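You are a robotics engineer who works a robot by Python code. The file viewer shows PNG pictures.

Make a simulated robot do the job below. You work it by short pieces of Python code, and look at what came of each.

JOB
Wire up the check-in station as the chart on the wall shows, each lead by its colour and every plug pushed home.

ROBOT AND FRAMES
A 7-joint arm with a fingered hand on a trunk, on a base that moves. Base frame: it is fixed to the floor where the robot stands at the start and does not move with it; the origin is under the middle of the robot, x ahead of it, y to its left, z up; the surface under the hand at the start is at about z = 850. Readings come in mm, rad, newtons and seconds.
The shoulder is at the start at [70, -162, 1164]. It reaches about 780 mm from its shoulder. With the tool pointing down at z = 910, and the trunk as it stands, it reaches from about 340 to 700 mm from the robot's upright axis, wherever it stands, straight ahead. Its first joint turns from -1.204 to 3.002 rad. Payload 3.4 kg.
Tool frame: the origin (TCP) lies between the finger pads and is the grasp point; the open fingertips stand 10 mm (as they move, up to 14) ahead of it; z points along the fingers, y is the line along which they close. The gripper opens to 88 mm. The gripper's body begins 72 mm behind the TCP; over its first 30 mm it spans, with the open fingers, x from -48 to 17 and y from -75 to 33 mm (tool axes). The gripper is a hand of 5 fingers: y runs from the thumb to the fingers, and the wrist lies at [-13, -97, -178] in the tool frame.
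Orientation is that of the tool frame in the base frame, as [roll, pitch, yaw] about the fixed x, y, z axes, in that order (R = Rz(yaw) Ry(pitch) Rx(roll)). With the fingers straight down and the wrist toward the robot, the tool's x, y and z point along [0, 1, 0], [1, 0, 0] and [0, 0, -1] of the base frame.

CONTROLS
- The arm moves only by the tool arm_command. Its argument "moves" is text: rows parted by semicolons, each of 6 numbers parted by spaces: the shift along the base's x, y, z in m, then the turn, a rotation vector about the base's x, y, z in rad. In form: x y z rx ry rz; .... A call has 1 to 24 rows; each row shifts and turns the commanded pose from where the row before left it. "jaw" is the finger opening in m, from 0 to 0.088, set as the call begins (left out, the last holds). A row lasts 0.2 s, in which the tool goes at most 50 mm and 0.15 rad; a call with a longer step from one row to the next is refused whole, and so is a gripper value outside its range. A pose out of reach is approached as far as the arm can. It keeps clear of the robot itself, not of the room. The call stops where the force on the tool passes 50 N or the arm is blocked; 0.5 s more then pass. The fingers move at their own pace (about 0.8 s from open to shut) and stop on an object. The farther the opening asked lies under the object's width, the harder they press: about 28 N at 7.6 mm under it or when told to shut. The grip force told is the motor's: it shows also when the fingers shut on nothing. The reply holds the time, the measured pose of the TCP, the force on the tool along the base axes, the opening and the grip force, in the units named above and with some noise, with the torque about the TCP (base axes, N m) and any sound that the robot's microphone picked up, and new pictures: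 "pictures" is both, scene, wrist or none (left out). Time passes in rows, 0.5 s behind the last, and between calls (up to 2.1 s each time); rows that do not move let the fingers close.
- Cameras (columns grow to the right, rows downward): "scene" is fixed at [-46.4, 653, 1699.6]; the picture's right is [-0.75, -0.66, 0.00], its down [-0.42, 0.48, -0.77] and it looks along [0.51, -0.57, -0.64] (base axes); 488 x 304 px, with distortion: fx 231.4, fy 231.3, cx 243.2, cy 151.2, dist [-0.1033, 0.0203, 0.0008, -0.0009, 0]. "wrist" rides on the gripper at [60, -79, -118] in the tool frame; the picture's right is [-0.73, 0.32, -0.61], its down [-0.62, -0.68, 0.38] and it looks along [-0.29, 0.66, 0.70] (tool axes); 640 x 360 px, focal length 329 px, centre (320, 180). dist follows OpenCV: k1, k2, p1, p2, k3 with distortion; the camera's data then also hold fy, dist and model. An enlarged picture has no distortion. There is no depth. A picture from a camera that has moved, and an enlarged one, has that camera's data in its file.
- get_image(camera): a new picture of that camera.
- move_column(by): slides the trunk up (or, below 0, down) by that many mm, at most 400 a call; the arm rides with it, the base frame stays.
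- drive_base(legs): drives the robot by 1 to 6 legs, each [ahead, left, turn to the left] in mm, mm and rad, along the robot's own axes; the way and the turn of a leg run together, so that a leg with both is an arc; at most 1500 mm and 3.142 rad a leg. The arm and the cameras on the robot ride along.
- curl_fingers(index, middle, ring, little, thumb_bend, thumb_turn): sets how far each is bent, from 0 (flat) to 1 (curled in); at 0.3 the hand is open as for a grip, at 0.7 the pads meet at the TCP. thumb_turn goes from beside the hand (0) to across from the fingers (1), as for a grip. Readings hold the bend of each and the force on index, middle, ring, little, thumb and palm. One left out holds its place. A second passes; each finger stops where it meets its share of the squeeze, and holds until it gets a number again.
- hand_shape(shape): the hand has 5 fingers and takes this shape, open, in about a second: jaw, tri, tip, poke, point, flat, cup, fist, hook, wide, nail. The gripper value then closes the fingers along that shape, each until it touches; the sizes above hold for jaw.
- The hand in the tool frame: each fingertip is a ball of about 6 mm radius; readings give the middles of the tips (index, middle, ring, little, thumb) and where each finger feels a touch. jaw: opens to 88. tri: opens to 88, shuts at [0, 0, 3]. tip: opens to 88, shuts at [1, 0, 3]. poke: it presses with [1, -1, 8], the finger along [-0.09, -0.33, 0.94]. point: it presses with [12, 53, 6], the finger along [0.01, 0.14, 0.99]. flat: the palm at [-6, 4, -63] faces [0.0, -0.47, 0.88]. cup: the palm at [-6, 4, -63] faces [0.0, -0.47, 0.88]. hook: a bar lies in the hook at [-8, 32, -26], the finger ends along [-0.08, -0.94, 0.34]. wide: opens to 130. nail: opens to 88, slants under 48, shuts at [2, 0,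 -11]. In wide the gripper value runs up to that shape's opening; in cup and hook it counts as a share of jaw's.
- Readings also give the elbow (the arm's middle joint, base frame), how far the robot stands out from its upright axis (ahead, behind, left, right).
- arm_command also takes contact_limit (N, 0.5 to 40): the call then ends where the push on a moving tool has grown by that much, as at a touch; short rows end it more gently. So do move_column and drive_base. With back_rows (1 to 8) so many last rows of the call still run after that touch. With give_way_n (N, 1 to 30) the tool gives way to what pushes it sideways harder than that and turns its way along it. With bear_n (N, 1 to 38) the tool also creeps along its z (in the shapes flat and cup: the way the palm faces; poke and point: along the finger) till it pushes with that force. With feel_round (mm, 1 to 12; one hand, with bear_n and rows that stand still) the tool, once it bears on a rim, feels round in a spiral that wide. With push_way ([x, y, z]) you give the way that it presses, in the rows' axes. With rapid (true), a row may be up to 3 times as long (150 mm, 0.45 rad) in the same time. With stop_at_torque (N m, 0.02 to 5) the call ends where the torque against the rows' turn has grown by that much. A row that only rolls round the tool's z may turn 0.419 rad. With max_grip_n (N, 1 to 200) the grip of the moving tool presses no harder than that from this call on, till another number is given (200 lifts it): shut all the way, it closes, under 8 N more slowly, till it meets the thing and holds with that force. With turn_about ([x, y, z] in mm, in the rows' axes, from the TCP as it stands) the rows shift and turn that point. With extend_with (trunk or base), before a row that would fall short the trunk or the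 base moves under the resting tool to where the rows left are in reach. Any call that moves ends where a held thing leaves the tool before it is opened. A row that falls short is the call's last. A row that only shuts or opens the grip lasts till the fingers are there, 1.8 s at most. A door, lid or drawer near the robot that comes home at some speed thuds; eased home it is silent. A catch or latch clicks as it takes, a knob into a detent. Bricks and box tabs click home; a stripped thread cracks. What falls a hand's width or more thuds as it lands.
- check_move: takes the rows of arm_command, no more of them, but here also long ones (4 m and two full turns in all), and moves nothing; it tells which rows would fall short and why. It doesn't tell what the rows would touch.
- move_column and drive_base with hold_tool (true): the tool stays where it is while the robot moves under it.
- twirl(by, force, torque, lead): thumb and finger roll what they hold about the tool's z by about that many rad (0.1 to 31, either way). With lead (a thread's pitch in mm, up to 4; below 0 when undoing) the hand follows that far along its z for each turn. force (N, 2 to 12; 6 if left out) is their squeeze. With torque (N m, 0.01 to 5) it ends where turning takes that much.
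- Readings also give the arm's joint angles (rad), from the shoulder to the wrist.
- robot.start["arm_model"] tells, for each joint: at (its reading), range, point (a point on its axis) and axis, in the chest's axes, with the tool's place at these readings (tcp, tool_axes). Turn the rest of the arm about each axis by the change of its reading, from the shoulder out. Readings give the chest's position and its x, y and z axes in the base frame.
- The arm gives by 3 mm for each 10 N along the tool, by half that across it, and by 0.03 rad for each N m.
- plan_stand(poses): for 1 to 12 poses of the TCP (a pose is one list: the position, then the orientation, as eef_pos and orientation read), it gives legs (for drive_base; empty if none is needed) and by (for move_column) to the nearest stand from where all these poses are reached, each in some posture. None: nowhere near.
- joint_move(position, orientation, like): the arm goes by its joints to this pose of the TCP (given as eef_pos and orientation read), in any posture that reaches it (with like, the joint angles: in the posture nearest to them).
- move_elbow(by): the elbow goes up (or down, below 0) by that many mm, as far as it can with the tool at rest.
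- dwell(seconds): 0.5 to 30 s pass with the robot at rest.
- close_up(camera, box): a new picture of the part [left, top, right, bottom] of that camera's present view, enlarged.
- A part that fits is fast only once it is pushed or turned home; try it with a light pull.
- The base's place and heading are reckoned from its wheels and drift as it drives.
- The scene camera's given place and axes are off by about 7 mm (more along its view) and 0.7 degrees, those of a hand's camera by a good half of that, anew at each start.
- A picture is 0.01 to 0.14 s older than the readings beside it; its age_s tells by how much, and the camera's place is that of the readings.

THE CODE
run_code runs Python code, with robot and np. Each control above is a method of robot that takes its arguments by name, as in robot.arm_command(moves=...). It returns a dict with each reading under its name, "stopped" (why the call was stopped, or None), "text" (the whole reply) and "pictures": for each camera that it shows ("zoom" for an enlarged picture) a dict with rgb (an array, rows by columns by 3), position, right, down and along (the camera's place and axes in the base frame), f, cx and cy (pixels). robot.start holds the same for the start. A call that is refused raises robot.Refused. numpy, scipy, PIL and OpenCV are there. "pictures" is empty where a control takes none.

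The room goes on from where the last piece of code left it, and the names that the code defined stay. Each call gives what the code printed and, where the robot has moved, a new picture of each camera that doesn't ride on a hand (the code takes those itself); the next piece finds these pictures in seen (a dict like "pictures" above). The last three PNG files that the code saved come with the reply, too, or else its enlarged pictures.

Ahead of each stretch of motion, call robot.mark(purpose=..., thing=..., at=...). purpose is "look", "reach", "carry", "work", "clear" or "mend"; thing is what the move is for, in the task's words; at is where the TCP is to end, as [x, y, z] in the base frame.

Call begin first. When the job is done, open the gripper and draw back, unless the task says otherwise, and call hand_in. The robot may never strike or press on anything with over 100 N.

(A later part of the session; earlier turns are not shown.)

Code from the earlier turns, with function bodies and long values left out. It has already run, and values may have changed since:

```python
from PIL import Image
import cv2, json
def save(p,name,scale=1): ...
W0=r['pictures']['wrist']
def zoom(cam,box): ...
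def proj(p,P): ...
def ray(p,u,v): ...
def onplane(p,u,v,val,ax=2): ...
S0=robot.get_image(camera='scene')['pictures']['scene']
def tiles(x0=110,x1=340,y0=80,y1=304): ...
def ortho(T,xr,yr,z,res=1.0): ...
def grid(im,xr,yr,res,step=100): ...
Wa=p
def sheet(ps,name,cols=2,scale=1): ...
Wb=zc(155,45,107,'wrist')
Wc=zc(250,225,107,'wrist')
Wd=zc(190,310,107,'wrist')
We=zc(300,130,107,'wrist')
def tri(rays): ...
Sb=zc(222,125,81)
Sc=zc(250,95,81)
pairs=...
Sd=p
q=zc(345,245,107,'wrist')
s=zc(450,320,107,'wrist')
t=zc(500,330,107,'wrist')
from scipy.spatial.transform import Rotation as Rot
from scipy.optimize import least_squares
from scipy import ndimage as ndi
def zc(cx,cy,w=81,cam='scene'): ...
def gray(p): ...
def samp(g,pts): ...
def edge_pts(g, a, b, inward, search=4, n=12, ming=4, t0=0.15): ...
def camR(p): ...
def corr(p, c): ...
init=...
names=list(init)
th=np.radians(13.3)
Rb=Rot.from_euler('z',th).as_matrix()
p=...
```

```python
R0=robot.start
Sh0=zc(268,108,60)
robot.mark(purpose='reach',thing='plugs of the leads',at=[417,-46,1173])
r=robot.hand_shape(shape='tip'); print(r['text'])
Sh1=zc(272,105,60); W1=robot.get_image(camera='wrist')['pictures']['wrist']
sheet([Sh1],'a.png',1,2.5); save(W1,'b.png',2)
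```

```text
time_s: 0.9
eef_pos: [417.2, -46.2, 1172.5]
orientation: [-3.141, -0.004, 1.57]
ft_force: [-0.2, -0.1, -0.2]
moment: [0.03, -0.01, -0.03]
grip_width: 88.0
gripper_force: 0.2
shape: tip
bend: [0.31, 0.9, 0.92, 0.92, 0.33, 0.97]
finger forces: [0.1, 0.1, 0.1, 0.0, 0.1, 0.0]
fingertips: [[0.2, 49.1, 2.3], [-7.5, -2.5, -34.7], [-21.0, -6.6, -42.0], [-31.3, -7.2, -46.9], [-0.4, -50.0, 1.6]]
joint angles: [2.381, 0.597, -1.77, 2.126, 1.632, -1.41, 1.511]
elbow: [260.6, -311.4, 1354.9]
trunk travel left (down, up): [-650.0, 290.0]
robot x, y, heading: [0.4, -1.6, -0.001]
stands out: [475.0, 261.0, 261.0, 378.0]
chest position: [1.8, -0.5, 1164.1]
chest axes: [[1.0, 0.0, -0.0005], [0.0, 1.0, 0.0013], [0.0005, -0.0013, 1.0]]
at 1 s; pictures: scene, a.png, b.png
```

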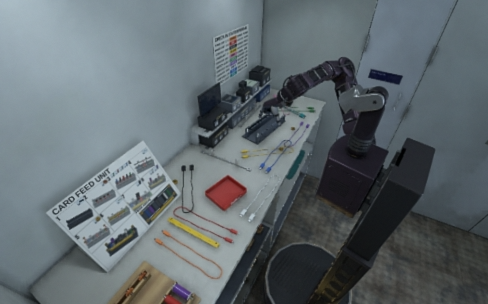

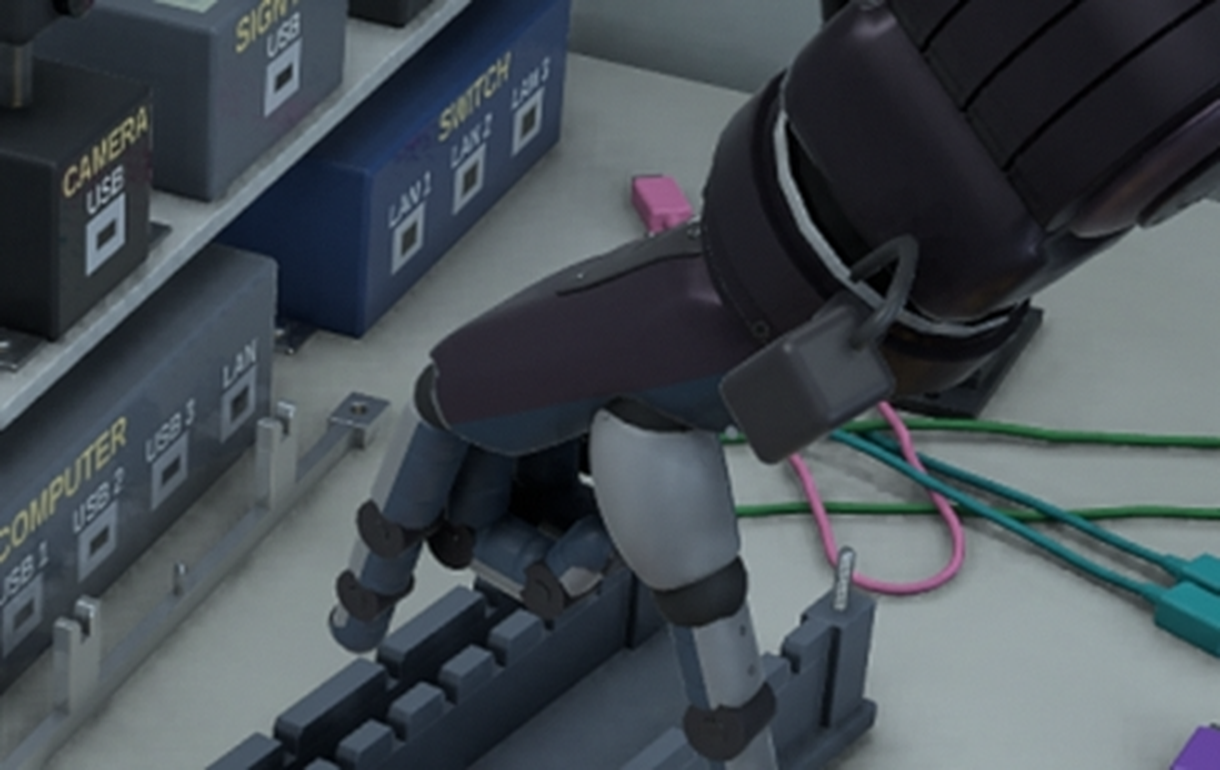

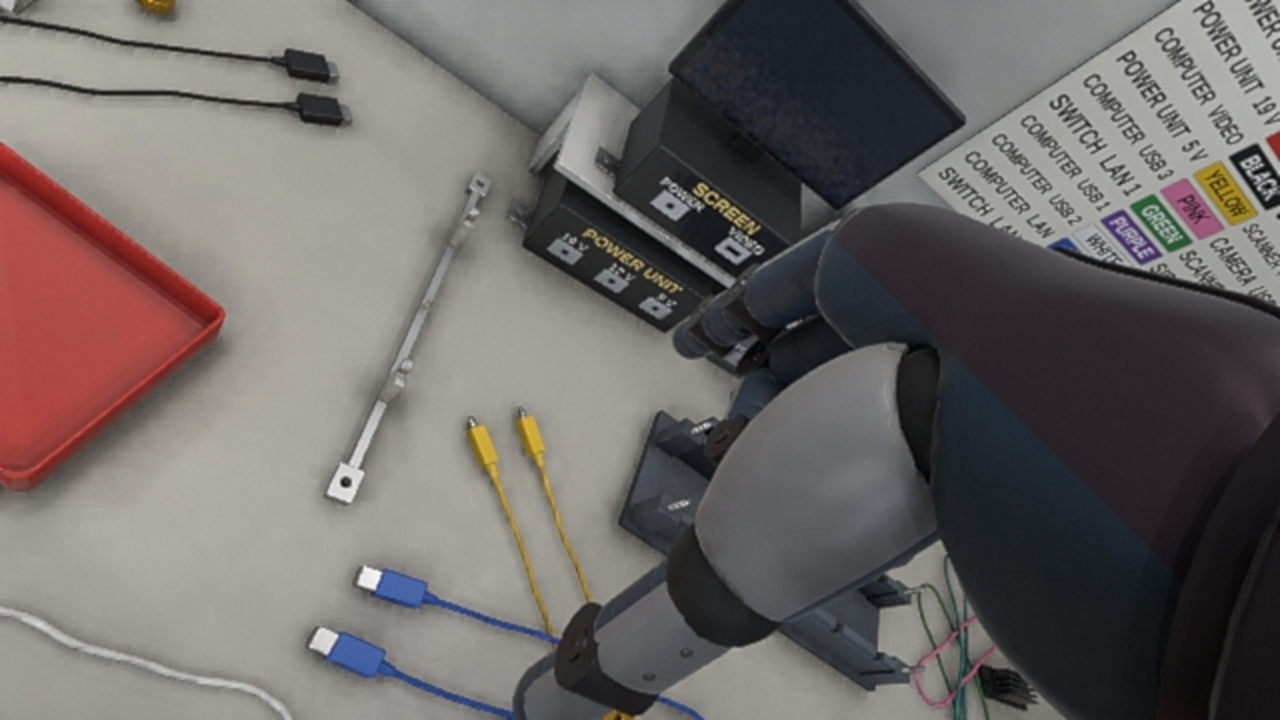

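```python
def pose(r):
    return np.array(r['eef_pos'],float),Rot.from_euler('xyz',r['orientation']).as_matrix()
cur=r
P,Rt=pose(r)
def intool(p,u,v,xval,P=P,Rt=Rt):
    o,d=ray(p,u,v); o=Rt.T@(o-P); d=Rt.T@d
    return o+d*(xval-o[0])/d[0]
for nm,(u,v),x in [('index tip',(355,630),0),('idx DIP',(358,597),8),('idx PIP',(382,532),11),('idx MCP',(430,395),15),('mid PIP',(452,545),-1),('mid DIP',(545,590),-1),('mid low',(550,618),-8),('thumb j1',(700,595),8),('thumb j2',(722,735),7),
  ('cam c1',(720,385),75),('cam c2',(772,462),65),('cam c3',(893,385),65),('cam c4',(845,290),75),('camctr',(775,400),60)]:
    print(nm,intool(Sh1,u/2.5,v/2.5,x))
print(proj(Sh1,W1['position'])*2.5, proj(Sh1,P+Rt@np.array([.2,49.1,2.3]))*2.5, Sh1['f'], np.linalg.norm(P-Sh1['position']))
print(Rt.T@(W1['position']-P), (Rt.T@camR(W1)).T)
```

```text
index tip [ 0.   60.88  2.81]
idx DIP [  8.    54.57 -11.49]
idx PIP [ 11.    46.98 -31.52]
idx MCP [ 15.    33.96 -69.87]
mid PIP [ -1.    37.35 -26.96]
mid DIP [ -1.    12.84 -25.74]
mid low [ -8.    15.73 -14.71]
thumb j1 [  8.   -30.55 -45.71]
thumb j2 [  7.   -38.75 -15.81]
cam c1 [  75.    -71.9  -133.92]
cam c2 [  65.    -78.13 -116.93]
cam c3 [  65.   -100.3  -140.09]
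cam c4 [  75.    -94.43 -159.82]
camctr [  60.   -74.2 -125.8]
[787.61 447.64] [397.01 647.18] 1852.8 990.777477539735
[  60.71  -78.42 -118.11] [[-0.73  0.32 -0.61]
 [-0.62 -0.68  0.39]
 [-0.29  0.66  0.7 ]]
at 1 s; pictures: none, as the robot has not moved
```

```python
typ={'19V':'P','12V':'P','5V':'P','cP':'P','cV':'V','U1':'U','U2':'U','U3':'U','cL':'L','L1':'L','L2':'L','L3':'L','sP':'P','sV':'V','nP':'P','nL':'L','cam':'U','pad':'U','pU':'U','pL':'L'}
dev={'19V':0,'12V':0,'5V':0,'cP':1,'cV':1,'U1':1,'U2':1,'U3':1,'cL':1,'L1':2,'L2':2,'L3':2,'sP':3,'sV':3,'nP':4,'nL':4,'cam':5,'pad':6,'pU':7,'pL':7}
SK={}
for k,(p,u,v) in init.items():
    SK[k]=Rb.T@onplane(p,u/2.5,v/2.5,872 if names.index(k)<12 else 968)
PW={t:np.array([26.,24.]) for t in 'PVUL'}
def plate(c,wh):
    w,h=wh/2; return c+np.array([[0,w,h],[0,-w,h],[0,-w,-h],[0,w,-h]])
def fit_quad(p,q,search=4,ming=3):
    g=gray(p); c=q.mean(0); E=[]
    for it,s in enumerate((search,min(search,2.5))):
        E=[];L=[]
        for i in range(4):
            a,b=q[i],q[(i+1)%4]; pts=edge_pts(g,a,b,c-(a+b)/2,s,n=12,ming=ming)
            if len(pts)<6: return None
            vx,vy,x0,y0=cv2.fitLine(pts.astype(np.float32),cv2.DIST_HUBER,0.3,.01,.01).ravel()
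            n=np.array([-vy,vx]); res=(pts-[x0,y0])@n
            E.append(pts[np.abs(res)<.6]); L.append((n,n@[x0,y0]))
        try: q=np.array([np.linalg.solve(np.array([L[i-1][0],L[i][0]]),[L[i-1][1],L[i][1]]) for i in range(4)])
        except Exception: return None
        c=q.mean(0)
    if min(len(e) for e in E)<7: return None
    return q,E
def draw(p,polys,scale=2,col=(255,0,0),closed=True,base=None):
    im=cv2.resize(np.asarray(p['rgb']).astype(np.uint8),None,fx=scale,fy=scale,interpolation=cv2.INTER_CUBIC) if base is None else base
    for q in polys: cv2.polylines(im,[np.round(np.asarray(q)*scale*16-8).astype(np.int32)],closed,col,1,cv2.LINE_AA,4)
    return im
Q=[]
for k,(p,u,v) in init.items():
    q0=proj(p,plate(SK[k],PW[typ[k]])@Rb.T); f=fit_quad(p,q0,2.5,2)
    print(k,f is not None,end='; ')
    if f: Q.append((p,k,f[0]))
for k,(a,b) in list(pairs.items())[:5]:
    k={'sp':'sP','sv':'sV'}.get(k,k)
    q0=proj(Wa,plate(SK[k],PW[typ[k]])@Rb.T); q0+=np.array(a)/2-q0.mean(0); f=fit_quad(Wa,q0,5)
    print(k,f is not None)
    if f: Q.append((Wa,k,f[0]))
sheet([draw(x,[q for p,k,q in Q if p is x],2) for x in (Sb,Sc,Wa)],'a.png',2,.7)
```

```text
19V True; 12V True; 5V True; cP True; cV True; U1 True; U2 True; U3 True; cL True; L1 True; L2 True; L3 True; sP True; sV True; nP True; nL True; cam True; pad True; pU True; pL True; 19V True
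12V True
5V True
sP True
sV True
at 1 s; pictures: a.png
```

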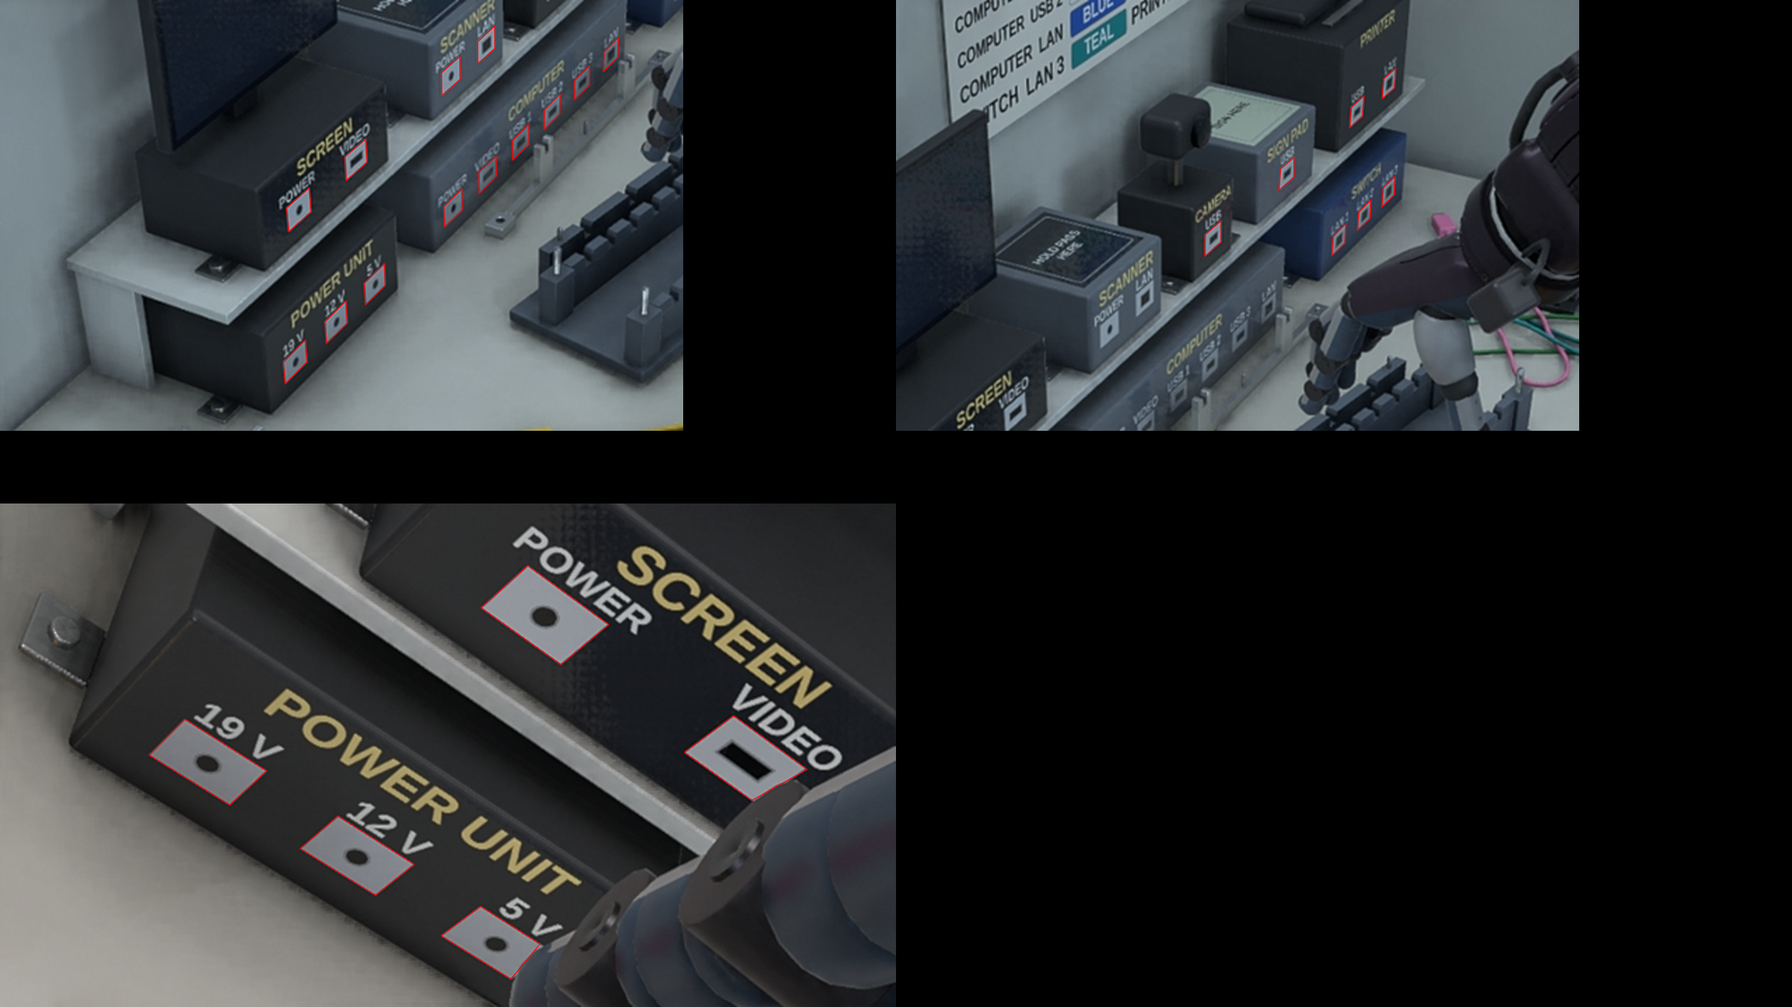

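```python
Spin=dict(S0); Spin['dist']=None; Spin['f']=1388.;Spin['fy']=1388.
def so(c,r,y1,x1=800,res=.6): return proj(Spin,np.array([x1-res*r,y1-res*c,853.]))
ties=[[(Wb,(207,91)),(Spin,so(878,88,750))],[(Wb,(246,226)),(Spin,so(932,128,750))],
[(Wc,(306,263)),(Spin,so(167,376,0))],[(Wc,(442,230)),(Spin,so(215,324,0))],
[(Wd,(491,123)),(Spin,so(186,536,0))],[(Wd,(362,342)),(Spin,so(182,616,0))],
[(W0,(345/2,483/2)),(Spin,so(1281,484,750))]]
ties=[[(p,np.array(uv,float)) for p,uv in t] for t in ties]
tipobs=[(Sh1,np.array([355,630])/2.5,P+Rt@np.array([.2,49.1,2.3]),2.),(W1,np.array([690,342])/2,P+Rt@np.array([.2,49.1,2.3]),2.)]
def isS(p): return abs(p['position'][2]-1699.6)<.01
x0=np.r_[np.zeros(12),13.3,[755]*3,[773]*5,872,968,[SK[k][1] for k in names],26,24,np.concatenate([tri([ray(p,*uv) for p,uv in t])[0] for t in ties])]
def unpack(x):
    cs,cw=x[:6],x[6:12]; Rb=Rot.from_euler('z',x[12],degrees=True).as_matrix()
    S={k:np.array([x[13+dev[k]],x[23+i],x[21+(i>=12)]]) for i,k in enumerate(names)}
    return cs,cw,Rb,S,x[43:45],x[45:].reshape(-1,3)
def res(x):
    cs,cw,Rb,S,wh,TP=unpack(x); out=[cs/np.array([5,5,8,9,9,9]),cw/np.array([3,3,3,5,5,5])]
    C=lambda p:corr(p,cs if isS(p) else cw)
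    for p,k,q in Q:
        e=(proj(C(p),plate(S[k],wh)@Rb.T)-q)/.4
        if p is Wa and k in('5V','sV'): e=e[[0,3]]
        out.append(e.ravel())
    for t,X in zip(ties,TP):
        for p,uv in t: out.append((proj(C(p),X)-uv)/2.)
    out.append((TP[:6,2]-TP[:6,2].mean())/1.5); out.append([(TP[:6,2].mean()-856)/4])
    for p,uv,X,s in tipobs: out.append((proj(C(p),X)-uv)/s)
    out.append((x[13:16]-x[13:16].mean())/1.); out.append((x[16:21]-x[16:21].mean())/1.)
    return np.concatenate(out)
sol=least_squares(res,x0,loss='soft_l1'); cs,cw,Rb,S,wh,TP=unpack(sol.x)
print(cs,cw,sol.x[12:23],wh,np.sqrt(np.mean(sol.fun**2))); print(TP)
for k in names: print(k,S[k],end='; ')
```

```text
[ 4.83 -5.32  1.6  -8.42  3.2   5.35] [-1.85  2.39 -1.74  1.55 -0.42  5.28] [ 12.68 742.84 742.82 742.84 757.93 757.92 757.84 757.87 757.8  872.84 970.68] [27.64 19.4 ] 0.5240990439207583
[[ 737.84  220.46  854.93]
 [ 711.19  188.76  854.69]
 [ 561.26  -99.    854.69]
 [ 591.03 -126.1   854.93]
 [ 467.03 -106.42  855.2 ]
 [ 419.21 -105.41  854.98]
 [ 496.7   -15.52  856.92]]
19V [ 742.84 -213.82  872.84]; 12V [ 742.84 -266.4   872.84]; 5V [ 742.84 -319.04  872.84]; cP [ 742.82 -432.93  872.84]; cV [ 742.82 -487.42  872.84]; U1 [ 742.82 -542.    872.84]; U2 [ 742.82 -596.44  872.84]; U3 [ 742.82 -650.5   872.84]; cL [ 742.82 -705.26  872.84]; L1 [ 742.84 -850.28  872.84]; L2 [ 742.84 -906.56  872.84]; L3 [ 742.84 -962.96  872.84]; sP [ 757.93 -254.69  970.68]; sV [ 757.93 -327.34  970.68]; nP [ 757.92 -460.34  970.68]; nL [ 757.92 -514.7   970.68]; cam [ 757.84 -627.99  970.68]; pad [ 757.87 -764.38  970.68]; pU [ 757.8  -909.17  970.68]; pL [ 757.8  -981.66  970.68];
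at 1 s; pictures: none, as the robot has not moved
```

```python
SK=S; CS=cs.copy(); CW=cw.copy(); TH=np.radians(sol.x[12]); WH=wh.copy()
def toB(p):
    # picture -> corrected camera in bench axes (base drift applied for the wrist camera)
    if isS(p): q=corr(p,CS); R=Rb.T; t=np.zeros(3)
    else: q=corr(p,CW); R,t=p.get('T',(Rb.T,np.zeros(3)))
    q['position']=R@q['position']+t
    for a in('right','down','along'): q[a]=R@q[a]
    return q
def stiles():
    return [toB(zc(cx,cy,81)) for cy in np.arange(85,300,38) for cx in np.arange(150,345,60) if cx+.75*cy>300 and cx+.6*cy<440]
TB=stiles(); print(len(TB))
xr=(250,850);yr=(-1200,560)
Image.fromarray(grid(ortho(TB,xr,yr,851,1.0),xr,yr,1.0)).save('a.png')
SbB,SdB,Sh1B,WaB=toB(Sb),toB(Sd),toB(Sh1),toB(Wa)
ZT=850.
print('table z from PU corner',onplane(SbB,484/2.5,738/2.5,742.8,0),onplane(WaB,103/2,347/2,742.8,0),onplane(SdB,482/2.5,660/2.5,742.8,0))
for nm,(u,v) in [('endL b-left',(632,606)),('endL f-left',(680,621)),('endL f-right',(720,590)),('endR f-right',(1165,122))]:
    print(nm,onplane(SdB,u/2.5,v/2.5,ZT))
for nm,(u,v) in [('endL hole',(675,564)),('endR hole',(1141,88)),('f1 top L',(785,346)),('f1 top R',(815,321)),('f1 baseL',(785,458)),('pin top',(923,279)),('f2 top L',(1027,100)),('f2 top R',(1054,84))]:
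    print(nm,onplane(SdB,u/2.5,v/2.5,714,0))
for nm,(u,v) in [('frame back-left',(912,572)),('frame front-left',(1150,688)),('post bl base',(992,583)),('post fl base',(1148,655))]: print(nm,onplane(SbB,u/2.5,v/2.5,ZT if 'frame' in nm else 858))
Shc=corr(Sh1,CS)
for nm,(u,v),x in [('index tip',(355,630),0),('idx DIP',(358,597),8),('idx PIP',(382,532),11),('idx MCP',(430,395),15),('mid PIP',(452,545),-1),('mid DIP',(545,590),-1),('mid low',(550,618),-8),('thumb j1',(700,595),8),('thumb j2',(722,735),7),
  ('cam c1',(720,385),75),('cam c2',(772,462),65),('cam c3',(893,385),65),('cam c4',(845,290),75),('camctr',(775,400),60)]:
    print(nm,intool(Shc,u/2.5,v/2.5,x))
Wc_=corr(W1,CW); Rc=camR(Wc_)
box=lambda a,b,d:[Wc_['position']+Rc@np.array([i*a,j*b,k]) for k in (0,-d) for i,j in((1,1),(1,-1),(-1,-1),(-1,1))]
B=proj(Shc,np.array(box(21,12,24)))
Image.fromarray(draw(Sh1,[B[:4],B[4:]]+[B[[i,i+4]] for i in range(4)],2.5)).save('b.png')
```

```text
16
table z from PU corner [ 742.8  -180.63  851.07] [ 742.8  -182.18  849.57] [ 742.8  -401.75  850.56]
endL b-left [ 720.72 -443.28  850.  ]
endL f-left [ 705.98 -443.22  850.  ]
endL f-right [ 703.64 -461.16  850.  ]
endR f-right [ 705.8  -745.57  850.  ]
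endL hole [ 714.   -455.06  858.65]
endR hole [ 714.   -744.91  859.71]
f1 top L [ 714.   -517.12  892.79]
f1 top R [ 714.   -534.48  891.31]
f1 baseL [ 714.   -517.38  856.81]
pin top [ 714.   -600.12  869.82]
f2 top L [ 714.   -664.82  895.09]
f2 top R [ 714.   -682.78  891.48]
frame back-left [ 649.24 -354.81  850.  ]
frame front-left [ 529.83 -332.71  850.  ]
post bl base [ 611.88 -354.41  858.  ]
post fl base [ 535.55 -341.99  858.  ]
index tip [ 0.   49.85  2.87]
idx DIP [  8.    43.59 -11.5 ]
idx PIP [ 11.    36.07 -31.51]
idx MCP [ 15.    23.16 -69.78]
mid PIP [ -1.    26.57 -26.79]
mid DIP [ -1.     2.36 -25.57]
mid low [ -8.     5.22 -14.48]
thumb j1 [  8.   -40.53 -45.61]
thumb j2 [  7.   -48.62 -15.77]
cam c1 [  75.   -81.4 -134.4]
cam c2 [  65.    -87.54 -117.36]
cam c3 [  65.   -109.45 -140.42]
cam c4 [  75.   -103.66 -160.18]
camctr [  60.    -83.67 -126.11]
at 1 s; pictures: a.png, b.png
```

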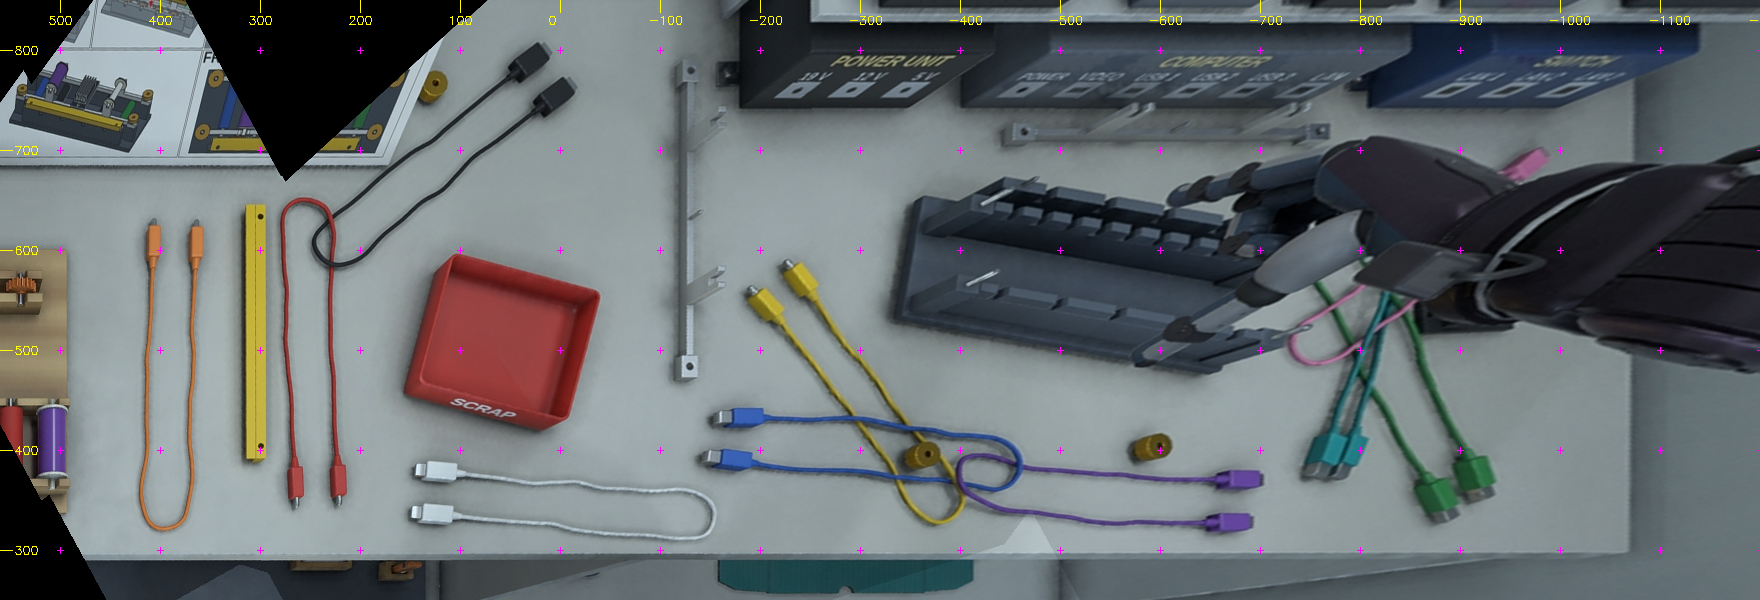

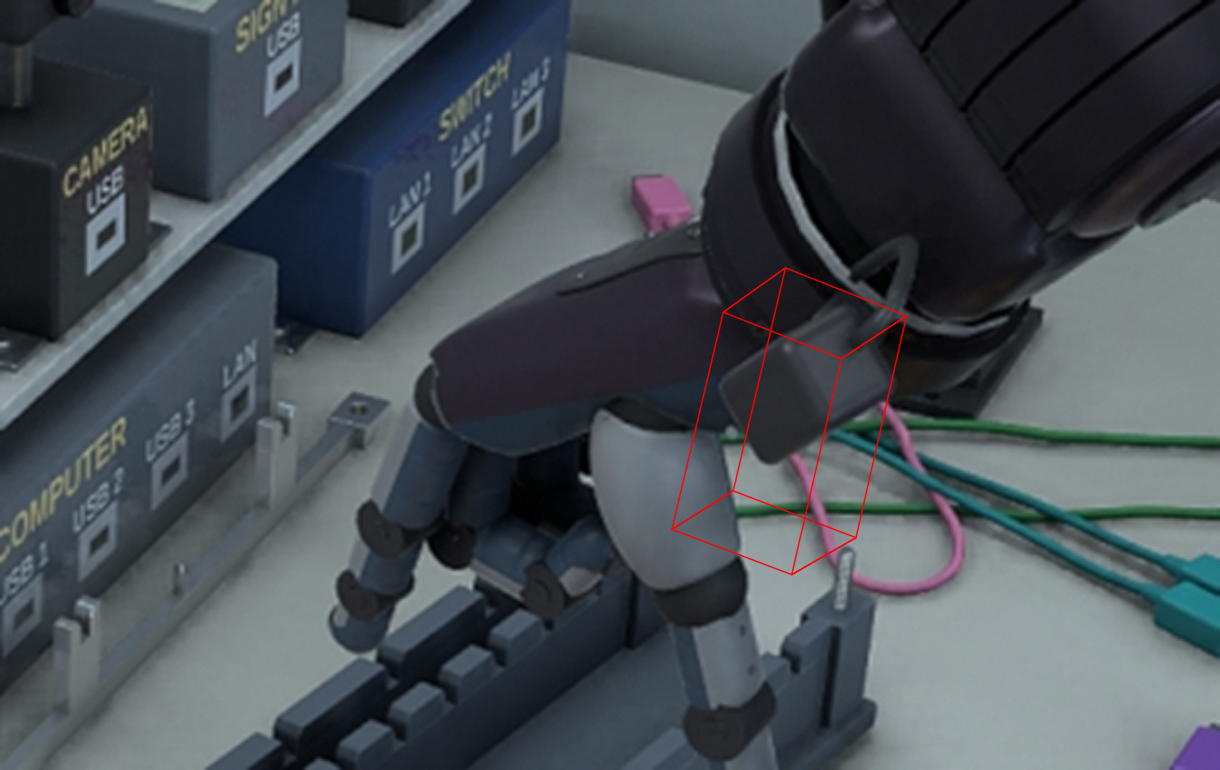

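```python
AM=robot.start['arm_model']; QA=np.array(AM['at']); QR=np.array(AM['range']); AP=np.array(AM['point']); AX=np.array(AM['axis']); AX/=np.linalg.norm(AX,axis=1)[:,None]
TCP0=np.array(AM['tcp']); RT0=np.array(AM['tool_axes']).T; U_,_,V_=np.linalg.svd(RT0); RT0=U_@V_
KX=[np.array([[0,-a[2],a[1]],[a[2],0,-a[0]],[-a[1],a[0],0]]) for a in AX]; KK=[k@k for k in KX]
def fk(q):
    R=np.eye(3);t=np.zeros(3);pts=[];axs=[]
    for i in range(7):
        pts.append(R@AP[i]+t);axs.append(R@AX[i]); a=q[i]-QA[i]
        Ri=np.eye(3)+np.sin(a)*KX[i]+(1-np.cos(a))*KK[i]
        t=t+R@(AP[i]-Ri@AP[i]); R=R@Ri
    return R@TCP0+t,R@RT0,np.array(pts),np.array(axs)
def rv(R):
    return Rot.from_matrix(R).as_rotvec()
QM=QR.mean(1);QH=(QR[:,1]-QR[:,0])/2
def ik(Pc,Rc,q,it=60,null=0.):
    q=np.clip(np.array(q,float),QR[:,0],QR[:,1])
    for k in range(it):
        p,R,pts,axs=fk(q); e=np.r_[(Pc-p)/300,rv(Rc@R.T)]
        J=np.vstack([np.cross(axs,p-pts).T/300,axs.T]); free=np.ones(7)
        s=(q-QM)/QH; g=-null*s**5 if k<it-6 else np.zeros(7)
        for _ in range(2):
            Jf=J*free; Ji=Jf.T@np.linalg.inv(Jf@Jf.T+1e-4*np.eye(6)); dq=Ji@e+(np.eye(7)-Ji@Jf)@(g*free)
            hit=((q+dq>QR[:,1])&(q>=QR[:,1]-1e-6))|((q+dq<QR[:,0])&(q<=QR[:,0]+1e-6))
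            if not hit.any(): break
            free[hit]=0
        m=np.abs(dq).max(); dq*=min(1,.3/max(m,1e-9)); q=np.clip(q+dq,QR[:,0],QR[:,1])
        if m<2e-4 and np.abs(e).max()<1e-3: break
    p,R,_,_=fk(q); return q,np.linalg.norm(Pc-p)+300*np.linalg.norm(rv(Rc@R.T))
def Rz(a): return Rot.from_euler('z',a,degrees=True).as_matrix()
def Rtool(yaw,t=30,roll=0):
    t=np.radians(t); R=np.array([[np.cos(t),0,np.sin(t)],[0,-1,0],[np.sin(t),0,-np.cos(t)]])
    return Rz(yaw)@Rot.from_euler('x',roll,degrees=True).as_matrix()@R
# stand in bench axes: (u,v,heading deg,chest z)
def tochest(st,Pb,Rbn):
    R=Rz(st[2]); return R.T@(np.asarray(Pb,float)-np.array([st[0],st[1],st[3]]))-np.array([1.4,1.1,0]),R.T@Rbn
def margin(q): return np.min(np.minimum(q-QR[:,0],QR[:,1]-q))
rng=np.random.default_rng(0)
SEEDS=[QA,np.array([1.2,.6,-.8,1.5,0,0,0]),np.array([2.,1.,-1.5,1.2,1.5,-.8,1.5]),np.array([2.,1.,-1.5,1.2,-1.5,.8,-1.5]),np.array([1.5,.5,-1,1,1.5,-.8,-1.5]),np.array([1.5,.5,-1,1,-1.5,.8,1.5])]
def sols(st,Pb,Rbn,seeds=SEEDS):
    Pc,Rc=tochest(st,Pb,Rbn); out=[]
    for s in seeds:
        q,e=ik(Pc,Rc,s,80,.15)
        if e<1 and not any(np.abs(q-o).max()<.3 for o in out): out.append(q)
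    return out
def show(st,Pb,Rbn):
    for q in sols(st,Pb,Rbn):
        pts=fk(q)[2]@Rz(st[2]).T+np.array([st[0],st[1],st[3]])
        print('   ',q,'m %.2f'%margin(q),'elb',pts[3].round(),'wr',pts[5].round())
print(np.linalg.norm(AP[3]-AP[1]),np.linalg.norm(AP[5]-AP[3]), fk(np.zeros(7))[2].round(), fk(np.zeros(7))[3])
for hd in (-12.7,0,25,50):
  for z in (1164,1300):
    st=(10,0,hd,z)
    for dv in (0,-150,-300):
        print(st,dv); show(st,[725,dv,876],Rtool(0))
```

```text
310.17590170740215 262.6454263831754 [[  69.  -94.    0.]
 [  69. -160.    0.]
 [  69. -160.  -92.]
 [  98. -161. -309.]
 [  70. -161. -392.]
 [  70. -161. -570.]
 [  70. -161. -625.]] [[ 0. -1.  0.]
 [-1. -0. -0.]
 [ 0. -0. -1.]
 [ 0. -1.  0.]
 [ 0. -0. -1.]
 [ 0. -1.  0.]
 [ 0. -0. -1.]]
(10, 0, -12.7, 1164) 0
(10, 0, -12.7, 1164) -150
(10, 0, -12.7, 1164) -300
(10, 0, -12.7, 1300) 0
(10, 0, -12.7, 1300) -150
(10, 0, -12.7, 1300) -300
(10, 0, 0, 1164) 0
(10, 0, 0, 1164) -150
    [ 1.3  -0.05 -1.45  0.3   0.53 -1.26  2.34] m 0.16 elb [ 376. -117. 1086.] wr [ 624.  -54. 1024.]
    [ 1.19 -0.23  0.34  0.3  -1.18 -1.17  2.08] m 0.17 elb [ 370.  -98. 1075.] wr [ 624.  -54. 1024.]
    [ 1.37 -0.06 -1.96  0.31 -2.12  1.2  -0.74] m 0.21 elb [ 378. -117. 1093.] wr [ 624.  -54. 1024.]
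    [ 1.23 -0.29  0.85  0.3  -1.67 -1.09  2.07] m 0.11 elb [ 370.  -92. 1080.] wr [ 624.  -54. 1024.]
(10, 0, 0, 1164) -300
    [ 1.27  0.33 -1.39  0.55  0.53 -1.17  2.23] m 0.24 elb [ 369. -233. 1081.] wr [ 624. -204. 1024.]
    [ 1.13 -0.09  0.74  0.56 -1.3  -0.97  1.67] m 0.31 elb [ 368. -150. 1052.] wr [ 624. -204. 1024.]
    [ 1.41  0.32 -1.95  0.56 -2.16  1.07 -0.79] m 0.35 elb [ 376. -231. 1106.] wr [ 624. -204. 1024.]
    [ 1.2  -0.15  1.08  0.56 -1.62 -0.87  1.66] m 0.25 elb [ 372. -140. 1065.] wr [ 624. -204. 1024.]
(10, 0, 0, 1300) 0
(10, 0, 0, 1300) -150
(10, 0, 0, 1300) -300
(10, 0, 25, 1164) 0
    [ 1.51  0.34 -2.16  0.81  1.19 -1.41  2.84] m 0.00 elb [ 444.  -63. 1132.] wr [ 624.   95. 1024.]
    [ 1.14 -0.31  1.09  0.82  1.36  1.14 -1.19] m 0.09 elb [ 365.   66. 1051.] wr [ 624.   95. 1024.]
    [ 1.53  0.33 -2.21  0.82 -1.91  1.4  -0.3 ] m 0.02 elb [ 444.  -60. 1135.] wr [ 624.   95. 1024.]
(10, 0, 25, 1164) -150
    [ 1.46  0.81 -1.93  1.17  0.88 -1.41  2.78] m 0.00 elb [ 436. -204. 1130.] wr [ 624.  -55. 1024.]
    [ 1.08 -0.2   1.19  1.17  1.63  0.94 -1.67] m 0.20 elb [ 377.   32. 1028.] wr [ 624.  -55. 1024.]
    [ 1.57  0.77 -2.16  1.17 -2.13  1.33 -0.3 ] m 0.08 elb [ 440. -194. 1150.] wr [ 624.  -55. 1024.]
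(10, 0, 25, 1164) -300
    [ 1.15  1.11 -1.43  1.14  0.66 -1.28  2.47] m 0.13 elb [ 389. -291. 1101.] wr [ 624. -205. 1024.]
    [ 1.06  0.1   1.28  1.14 -1.23 -0.87  1.14] m 0.50 elb [ 409.  -54. 1022.] wr [ 624. -205. 1024.]
    [ 1.43  1.09 -1.91  1.14 -2.31  1.18 -0.55] m 0.23 elb [ 399. -285. 1132.] wr [ 624. -205. 1024.]
(10, 0, 25, 1300) 0
(10, 0, 25, 1300) -150
    [ 0.89  0.52 -1.07  0.62  0.26 -1.22  2.56] m 0.19 elb [ 402. -139. 1135.] wr [ 624.  -55. 1024.]
    [ 0.96 -0.    1.31  0.62  1.32  0.77 -1.11] m 0.40 elb [ 385.  -31. 1129.] wr [ 624.  -55. 1024.]
    [ 1.15  0.53 -1.97  0.62 -2.21  1.08 -0.35] m 0.34 elb [ 424. -131. 1175.] wr [ 624.  -55. 1024.]
(10, 0, 25, 1300) -300
    [ 0.83  0.75 -1.06  0.55  0.39 -0.95  2.41] m 0.46 elb [ 392. -212. 1147.] wr [ 624. -205. 1024.]
    [ 0.97  0.28  1.58  0.55  1.31  0.55 -1.37] m 0.51 elb [ 404. -117. 1137.] wr [ 624. -205. 1024.]
    [ 1.05  0.77 -1.87  0.55 -2.23  0.83 -0.53] m 0.51 elb [ 409. -207. 1174.] wr [ 624. -205. 1024.]
(10, 0, 50, 1164) 0
    [ 1.2  -0.05  1.52  1.29  1.37  0.88 -1.53] m 0.35 elb [ 373.  163. 1052.] wr [ 625.   95. 1024.]
    [ 1.7   1.02 -2.36  1.29 -2.    1.41 -0.09] m 0.00 elb [ 486.  -75. 1168.] wr [ 625.   95. 1024.]
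(10, 0, 50, 1164) -150
    [ 1.08  1.48 -1.53  1.43  0.8  -1.41  2.82] m 0.00 elb [ 444. -206. 1138.] wr [ 625.  -55. 1024.]
    [ 1.11  0.18  1.58  1.43  1.78  0.81 -2.03] m 0.58 elb [ 414.  101. 1033.] wr [ 625.  -55. 1024.]
    [ 1.14  1.48 -1.61  1.43 -2.33  1.41 -0.32] m 0.01 elb [ 444. -206. 1140.] wr [ 625.  -55. 1024.]
(10, 0, 50, 1164) -300
    [ 1.84  0.85  2.31  1.26 -0.86  0.06 -0.5 ] m 0.26 elb [ 486.  -64. 1196.] wr [ 625. -205. 1024.]
    [ 0.96  1.68 -1.64  1.26  0.9  -1.    2.68] m 0.32 elb [ 411. -254. 1167.] wr [ 625. -205. 1024.]
    [ 0.66  1.69 -1.39  1.26 -2.21  0.97 -0.43] m 0.44 elb [ 414. -250. 1174.] wr [ 625. -205. 1024.]
(10, 0, 50, 1300) 0
    [ 0.77  0.82 -1.09  0.82  0.48 -1.41  2.81] m 0.00 elb [ 446.  -53. 1145.] wr [ 625.   95. 1024.]
    [ 0.93  0.1   1.5   0.82  1.32  0.84 -1.07] m 0.50 elb [ 381.  100. 1121.] wr [ 625.   95. 1024.]
    [ 1.13  0.83 -1.98  0.82 -2.1   1.22 -0.12] m 0.20 elb [ 467.  -30. 1192.] wr [ 625.   95. 1024.]
(10, 0, 50, 1300) -150
    [ 0.26  1.04 -0.54  1.01  0.38 -1.28  2.68] m 0.13 elb [ 420. -165. 1145.] wr [ 625.  -55. 1024.]
    [ 0.88  0.26  1.72  1.02  1.6   0.61 -1.58] m 0.66 elb [ 402.   52. 1113.] wr [ 625.  -55. 1024.]
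    [ 0.92  1.18 -1.79  1.02 -2.27  1.07 -0.13] m 0.35 elb [ 459. -140. 1209.] wr [ 625.  -55. 1024.]
(10, 0, 50, 1300) -300
    [ 0.78  0.62  1.98  0.79  1.73  0.46 -1.88] m 0.59 elb [ 433.  -57. 1125.] wr [ 625. -205. 1024.]
    [ 0.19  1.26 -0.93  0.79  0.78 -0.8   2.7 ] m 0.30 elb [ 422. -205. 1190.] wr [ 625. -205. 1024.]
    [ 0.57  1.3  -1.6   0.79 -2.16  0.7  -0.32] m 0.70 elb [ 437. -191. 1207.] wr [ 625. -205. 1024.]
at 1 s; pictures: none, as the robot has not moved
```

```python
p0,R00,pts0,_=fk(np.zeros(7)); SH=pts0[1]; E0=pts0[3]-SH; F0=pts0[5]-pts0[3]; E0[1]=0;F0[1]=0
WT=R00.T@(pts0[5]-p0); print(WT)
def Ry_(a): c,s=np.cos(a),np.sin(a); return np.array([[c,0,s],[0,1,0],[-s,0,c]])
qq=np.linspace(.2,2.6,500); DD=np.array([np.linalg.norm(E0+Ry_(-a)@F0) for a in qq])
PS=np.radians(np.arange(-180,180,4.))
def aik(Pc,Rc,flip=False):
    W=Pc+Rc@WT-SH; d=np.linalg.norm(W)
    if d>DD[0] or d<DD[-1]: return None
    q4=np.interp(-d,-DD,qq); R4=Ry_(-q4); w0=E0+R4@F0; w0/=np.linalg.norm(w0); n=W/d
    y0=np.array([0,1.,0]); A0=np.stack([w0,y0,np.cross(w0,y0)],1)
    y=np.cross([0,0,1.],n); y/=np.linalg.norm(y)+1e-12; z=np.cross(n,y)
    Y=np.cos(PS)[:,None]*y+np.sin(PS)[:,None]*z; Nn=np.broadcast_to(n,Y.shape)
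    R3=np.stack([Nn,Y,np.cross(Nn,Y)],2)@A0.T
    e=-Rot.from_matrix(R3).as_euler('YXZ'); e[:,0]=(e[:,0]+2.2)%(2*np.pi)-2.2
    e2=np.stack([(e[:,0]+np.pi+2.2)%(2*np.pi)-2.2,np.pi-e[:,1],(e[:,2]+2*np.pi)%(2*np.pi)-np.pi],1)
    mg=lambda e:np.min(np.minimum(e-QR[:3,0],QR[:3,1]-e),1)
    e=np.where((mg(e2)>mg(e))[:,None],e2,e)
    Rw=np.swapaxes(R3@R4,1,2)@(Rc@R00.T); w=-Rot.from_matrix(Rw).as_euler('ZYZ')
    if flip: w=np.stack([(w[:,0]+2*np.pi)%(2*np.pi)-np.pi,-w[:,1],(w[:,2]+2*np.pi)%(2*np.pi)-np.pi],1)
    q=np.c_[e,np.full(len(PS),q4),w]; elb=R3@E0+SH
    return q,np.min(np.minimum(q-QR[:,0],QR[:,1]-q),1),elb
import warnings; warnings.filterwarnings('ignore')
P,Rt=pose(cur); q,m,el=aik(P-np.array(cur['chest position']),Rt); i=np.argmin(np.abs(q-cur['joint angles']).sum(1)); print(q[i],cur['joint angles'])
def best(st,Pb,Rbn,flip=False,full=False):
    a=aik(*tochest(st,Pb,Rbn),flip)
    if a is None: return (-1,None,0) if full else -1
    q,m,el=a; ok=(el[:,2]+st[3]>1030)&(q[:,2]<0.6); m=np.where(ok,m,-1); i=np.argmax(m)
    return (m[i],q[i],(m>0.02).sum()*4) if full else m[i]
for flip in (False,True):
  for hd in (20,35,50,65):
    for z in (1164,1240,1320):
        print(flip,hd,z,'low',' '.join('%5.2f'%best((15,0,hd,z),[725,dv,876],Rtool(0),flip) for dv in range(0,-601,-75)),' up',' '.join('%5.2f'%best((15,0,hd,z),[742,dv,974],Rtool(0),flip) for dv in range(0,-601,-75)))
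```

```text
[ -12.65  -96.89 -177.9 ]
[ 2.37  0.61 -1.75  2.14  1.63 -1.42  1.51] [2.381, 0.597, -1.77, 2.126, 1.632, -1.41, 1.511]
False 20 1164 low  0.10  0.11  0.13  0.21  0.32  0.44  0.59 -1.00 -1.00  up  0.04  0.08  0.12  0.14  0.22  0.32  0.46 -1.00 -1.00
False 20 1240 low -1.00  0.24  0.29  0.31  0.37  0.55 -1.00 -1.00 -1.00  up  0.11  0.14  0.18  0.23  0.31  0.44  0.44 -1.00 -1.00
False 20 1320 low -1.00 -1.00 -1.00  0.27 -1.00 -1.00 -1.00 -1.00 -1.00  up -1.00  0.24  0.28  0.31  0.42  0.50 -1.00 -1.00 -1.00
False 35 1164 low  0.00  0.01  0.07  0.17  0.30  0.46  0.67 -1.00 -1.00  up  0.01  0.07  0.17  0.27  0.40  0.49  0.43 -1.00 -1.00
False 35 1240 low  0.10  0.04  0.11  0.21  0.35  0.53 -1.00 -1.00 -1.00  up  0.08  0.08  0.12  0.18  0.27  0.43  0.62 -1.00 -1.00
False 35 1320 low -1.00  0.32  0.35  0.42  0.55 -1.00 -1.00 -1.00 -1.00  up  0.11  0.13  0.15  0.25  0.38  0.57 -1.00 -1.00 -1.00
False 50 1164 low -0.06 -0.00  0.05  0.20  0.35  0.50  0.66 -1.00 -1.00  up  0.06  0.08  0.17  0.28  0.43  0.63  0.69 -1.00 -1.00
False 50 1240 low -0.03  0.02  0.11  0.23  0.38  0.60 -1.00 -1.00 -1.00  up -0.00  0.05  0.13  0.24  0.39  0.59  0.51 -1.00 -1.00
False 50 1320 low  0.19  0.19  0.23  0.34  0.53 -1.00 -1.00 -1.00 -1.00  up  0.02  0.06  0.14  0.25  0.41  0.64 -1.00 -1.00 -1.00
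False 65 1164 low -0.05  0.02  0.13  0.27  0.44  0.65 -1.00 -1.00 -1.00  up  0.10  0.11  0.22  0.35  0.51  0.62 -1.00 -1.00 -1.00
False 65 1240 low -0.02  0.05  0.16  0.18  0.03  0.60 -1.00 -1.00 -1.00  up  0.03  0.07  0.17  0.31  0.48  0.55 -1.00 -1.00 -1.00
False 65 1320 low  0.08  0.14  0.26  0.42  0.52 -1.00 -1.00 -1.00 -1.00  up  0.02  0.08  0.18  0.12  0.17  0.48 -1.00 -1.00 -1.00
True 20 1164 low  0.10  0.14  0.17  0.23  0.32  0.44  0.59 -1.00 -1.00  up  0.04  0.08  0.12  0.14  0.22  0.32  0.46 -1.00 -1.00
True 20 1240 low -1.00  0.24  0.29  0.34  0.43  0.59 -1.00 -1.00 -1.00  up  0.11  0.14  0.18  0.23  0.31  0.44  0.44 -1.00 -1.00
True 20 1320 low -1.00 -1.00 -1.00  0.27 -1.00 -1.00 -1.00 -1.00 -1.00  up -1.00  0.24  0.28  0.35  0.45  0.50 -1.00 -1.00 -1.00
True 35 1164 low  0.09  0.11  0.13  0.18  0.30  0.46  0.67 -1.00 -1.00  up  0.01  0.07  0.20  0.31  0.41  0.49  0.43 -1.00 -1.00
True 35 1240 low  0.18  0.20  0.25  0.33  0.46  0.62 -1.00 -1.00 -1.00  up  0.09  0.11  0.12  0.18  0.27  0.43  0.62 -1.00 -1.00
True 35 1320 low -1.00  0.34  0.40  0.49  0.60 -1.00 -1.00 -1.00 -1.00  up  0.18  0.21  0.24  0.34  0.47  0.63 -1.00 -1.00 -1.00
True 50 1164 low  0.04  0.07  0.25  0.49  0.69  0.81  0.66 -1.00 -1.00  up  0.18  0.30  0.40  0.48  0.58  0.67  0.69 -1.00 -1.00
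True 50 1240 low  0.17  0.20  0.28  0.39  0.59  0.81 -1.00 -1.00 -1.00  up  0.02  0.11  0.30  0.50  0.67  0.79  0.51 -1.00 -1.00
True 50 1320 low  0.31  0.37  0.45  0.59  0.67 -1.00 -1.00 -1.00 -1.00  up  0.16  0.21  0.25  0.37  0.57  0.72 -1.00 -1.00 -1.00
True 65 1164 low  0.26  0.49  0.62  0.69  0.72  0.82 -1.00 -1.00 -1.00  up  0.34  0.42  0.47  0.51  0.52  0.68 -1.00 -1.00 -1.00
True 65 1240 low  0.17  0.23  0.49  0.73  0.95  0.60 -1.00 -1.00 -1.00  up  0.30  0.50  0.60  0.67  0.70  0.82 -1.00 -1.00 -1.00
True 65 1320 low  0.37  0.46  0.61  0.79  0.52 -1.00 -1.00 -1.00 -1.00  up  0.17  0.24  0.53  0.75  0.89  0.48 -1.00 -1.00 -1.00
at 1 s; pictures: none, as the robot has not moved
```

```python
PL0={'orange':(605,385,0),'red':(367,243,180),'black':(770,15,-52),'yellow':(560,-220,38),'pink':(685,-965,-52),'green':(365,-895,-155),'purple':(350,-675,-92),'white':(360,120,88),'blue':(412,-175,88),'teal':(402,-780,162)}
dvs=range(300,-601,-75); print('                    ',' '.join('%5d'%d for d in dvs))
for k,(u,v,yw) in PL0.items():
  for flip in (False,True):
    for hd,z in ((40,1290),(40,1400),(0,1290)):
        row=[best((15,0,hd,z),[u,dv,859],Rtool(yw),flip) for dv in dvs]
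        if max(row)>0: print('%-7s'%k,int(flip),'%3d'%hd,z,'  ',' '.join('%5.2f'%x if x>0 else '    .' for x in row))
```

```text
300   225   150    75     0   -75  -150  -225  -300  -375  -450  -525  -600
orange  0  40 1290        .     .  0.05  0.08  0.09  0.10  0.13  0.16  0.17  0.38  0.58  0.56     .
orange  0  40 1400        .     .     .  0.20  0.32  0.35  0.37  0.44  0.56  0.68     .     .     .
orange  0   0 1290        .     .     .     .  0.07  0.09  0.16  0.19  0.28  0.47  0.60     .     .
orange  1  40 1290        .     .  0.07  0.08  0.09  0.10  0.13  0.24  0.27  0.25  0.26  0.56     .
orange  1  40 1400        .     .     .  0.23  0.32  0.35  0.37  0.41  0.38  0.43     .     .     .
orange  1   0 1290        .     .     .     .  0.10  0.15  0.18  0.24  0.31  0.43  0.43     .     .
red     0  40 1290     0.81  0.86  0.86  0.77  0.72  0.60  0.32  0.19  0.15     .     .     .     .
red     0  40 1400     0.48  0.74  0.73  0.69  0.65  0.53  0.41  0.22     .     .     .     .     .
red     0   0 1290        .  0.18  0.47  0.60  0.57  0.50  0.41  0.28  0.13     .     .     .     .
red     1  40 1290     0.58  0.56  0.63  0.77  0.76  0.76  0.62  0.44  0.20     .     .     .     .
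red     1  40 1400     0.48  0.85  0.88  0.86  0.81  0.69  0.52  0.27     .     .     .     .     .
red     1   0 1290        .  0.18  0.47  0.62  0.59  0.53  0.44  0.31  0.15     .     .     .     .
yellow  0  40 1290     0.14  0.07  0.11  0.07  0.08  0.16  0.36  0.54  0.37  0.19  0.83     .     .
yellow  0  40 1400        .  0.35  0.38  0.45  0.51  0.61  0.72  0.76  0.74  0.78     .     .     .
yellow  0   0 1290        .     .  0.13  0.12  0.11  0.16  0.27  0.44  0.63  0.84  1.04  0.55     .
yellow  1  40 1290     0.20  0.13  0.11  0.07  0.08     .     .     .     .  0.03  0.72     .     .
yellow  1  40 1400        .  0.35  0.38  0.45  0.39  0.21  0.06  0.05  0.21  0.72     .     .     .
yellow  1   0 1290        .     .  0.11  0.22  0.22  0.14  0.04     .     .  0.05  0.37  0.54     .
green   0  40 1290     0.43  0.52  0.56  0.58  0.56  0.49  0.41  0.33  0.20     .     .     .     .
green   0  40 1400        .  0.30  0.47  0.49  0.49  0.43  0.36  0.23     .     .     .     .     .
green   0   0 1290        .     .  0.14  0.30  0.33  0.30  0.25  0.17  0.05     .     .     .     .
green   1  40 1290     0.48  0.58  0.62  0.62  0.60  0.53  0.44  0.35  0.23  0.00     .     .     .
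green   1  40 1400        .  0.33  0.54  0.58  0.57  0.52  0.44  0.28     .     .     .     .     .
green   1   0 1290        .     .  0.14  0.32  0.33  0.30  0.25  0.17  0.05     .     .     .     .
purple  0  40 1290        .     .  0.16  0.21  0.23  0.24  0.21  0.21  0.23  0.29  0.40  0.11     .
purple  0  40 1400        .     .     .  0.20  0.27  0.32  0.35  0.40  0.45  0.47  0.19     .     .
purple  0   0 1290        .     .     .     .  0.00  0.08  0.09  0.06  0.06  0.06  0.07  0.09     .
purple  1  40 1290        .     .  0.16  0.21  0.23  0.24  0.21  0.21  0.23  0.29  0.45  0.51     .
purple  1  40 1400        .     .     .  0.20  0.27  0.32  0.35  0.40  0.45  0.51  0.49     .     .
purple  1   0 1290        .     .     .     .  0.00  0.08  0.09  0.06  0.06  0.06  0.07  0.09     .
white   0  40 1290     0.04     .  0.15  0.27  0.25  0.31  0.10  0.21  0.13  0.02  0.10     .     .
white   0  40 1400     0.49  0.56  0.68  0.72  0.61  0.42  0.39  0.39  0.46  0.39     .     .     .
white   0   0 1290     0.16  0.21  0.22  0.32  0.43  0.40  0.45  0.57  0.75  0.68  0.60  0.26     .
white   1  40 1290     0.07     .  0.13  0.20  0.25  0.31  0.33  0.21  0.13  0.02  0.10     .     .
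white   1  40 1400     0.40  0.37  0.34  0.40  0.55  0.62  0.58  0.53  0.46  0.42     .     .     .
white   1   0 1290        .  0.01     .     .  0.01  0.17  0.38  0.52  0.75  1.01  0.78  0.29     .
blue    0  40 1290     0.12  0.13  0.28  0.35  0.33  0.39  0.20     .  0.29  0.17  0.22     .     .
blue    0  40 1400     0.55  0.62  0.72  0.80  0.68  0.54  0.48  0.50  0.54     .     .     .     .
blue    0   0 1290     0.13  0.34  0.35  0.42  0.55  0.53  0.58  0.70  0.88  0.83  0.59     .     .
blue    1  40 1290     0.06     .     .  0.08  0.28  0.39  0.46     .  0.29  0.17  0.23     .     .
blue    1  40 1400     0.35  0.23  0.21  0.30  0.46  0.71  0.69  0.60  0.54     .     .     .     .
blue    1   0 1290     0.06  0.03     .     .     .  0.11  0.41  0.60  0.88  1.06  0.74     .     .
teal    0  40 1290     1.00  0.95  0.82  0.76  0.77  0.51  0.33  0.22  0.11     .     .     .     .
teal    0  40 1400     0.69  0.89  0.88  0.81  0.71  0.58  0.41  0.17     .     .     .     .     .
teal    0   0 1290        .  0.29  0.55  0.75  0.70  0.59  0.49  0.34  0.15     .     .     .     .
teal    1  40 1290     0.45  0.47  0.51  0.76  0.77  0.85  0.68  0.43  0.15     .     .     .     .
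teal    1  40 1400     0.69  0.85  0.96  1.01  0.91  0.74  0.52  0.21     .     .     .     .     .
teal    1   0 1290        .  0.29  0.50  0.57  0.65  0.67  0.55  0.40  0.18     .     .     .     .
at 1 s; pictures: none, as the robot has not moved
```

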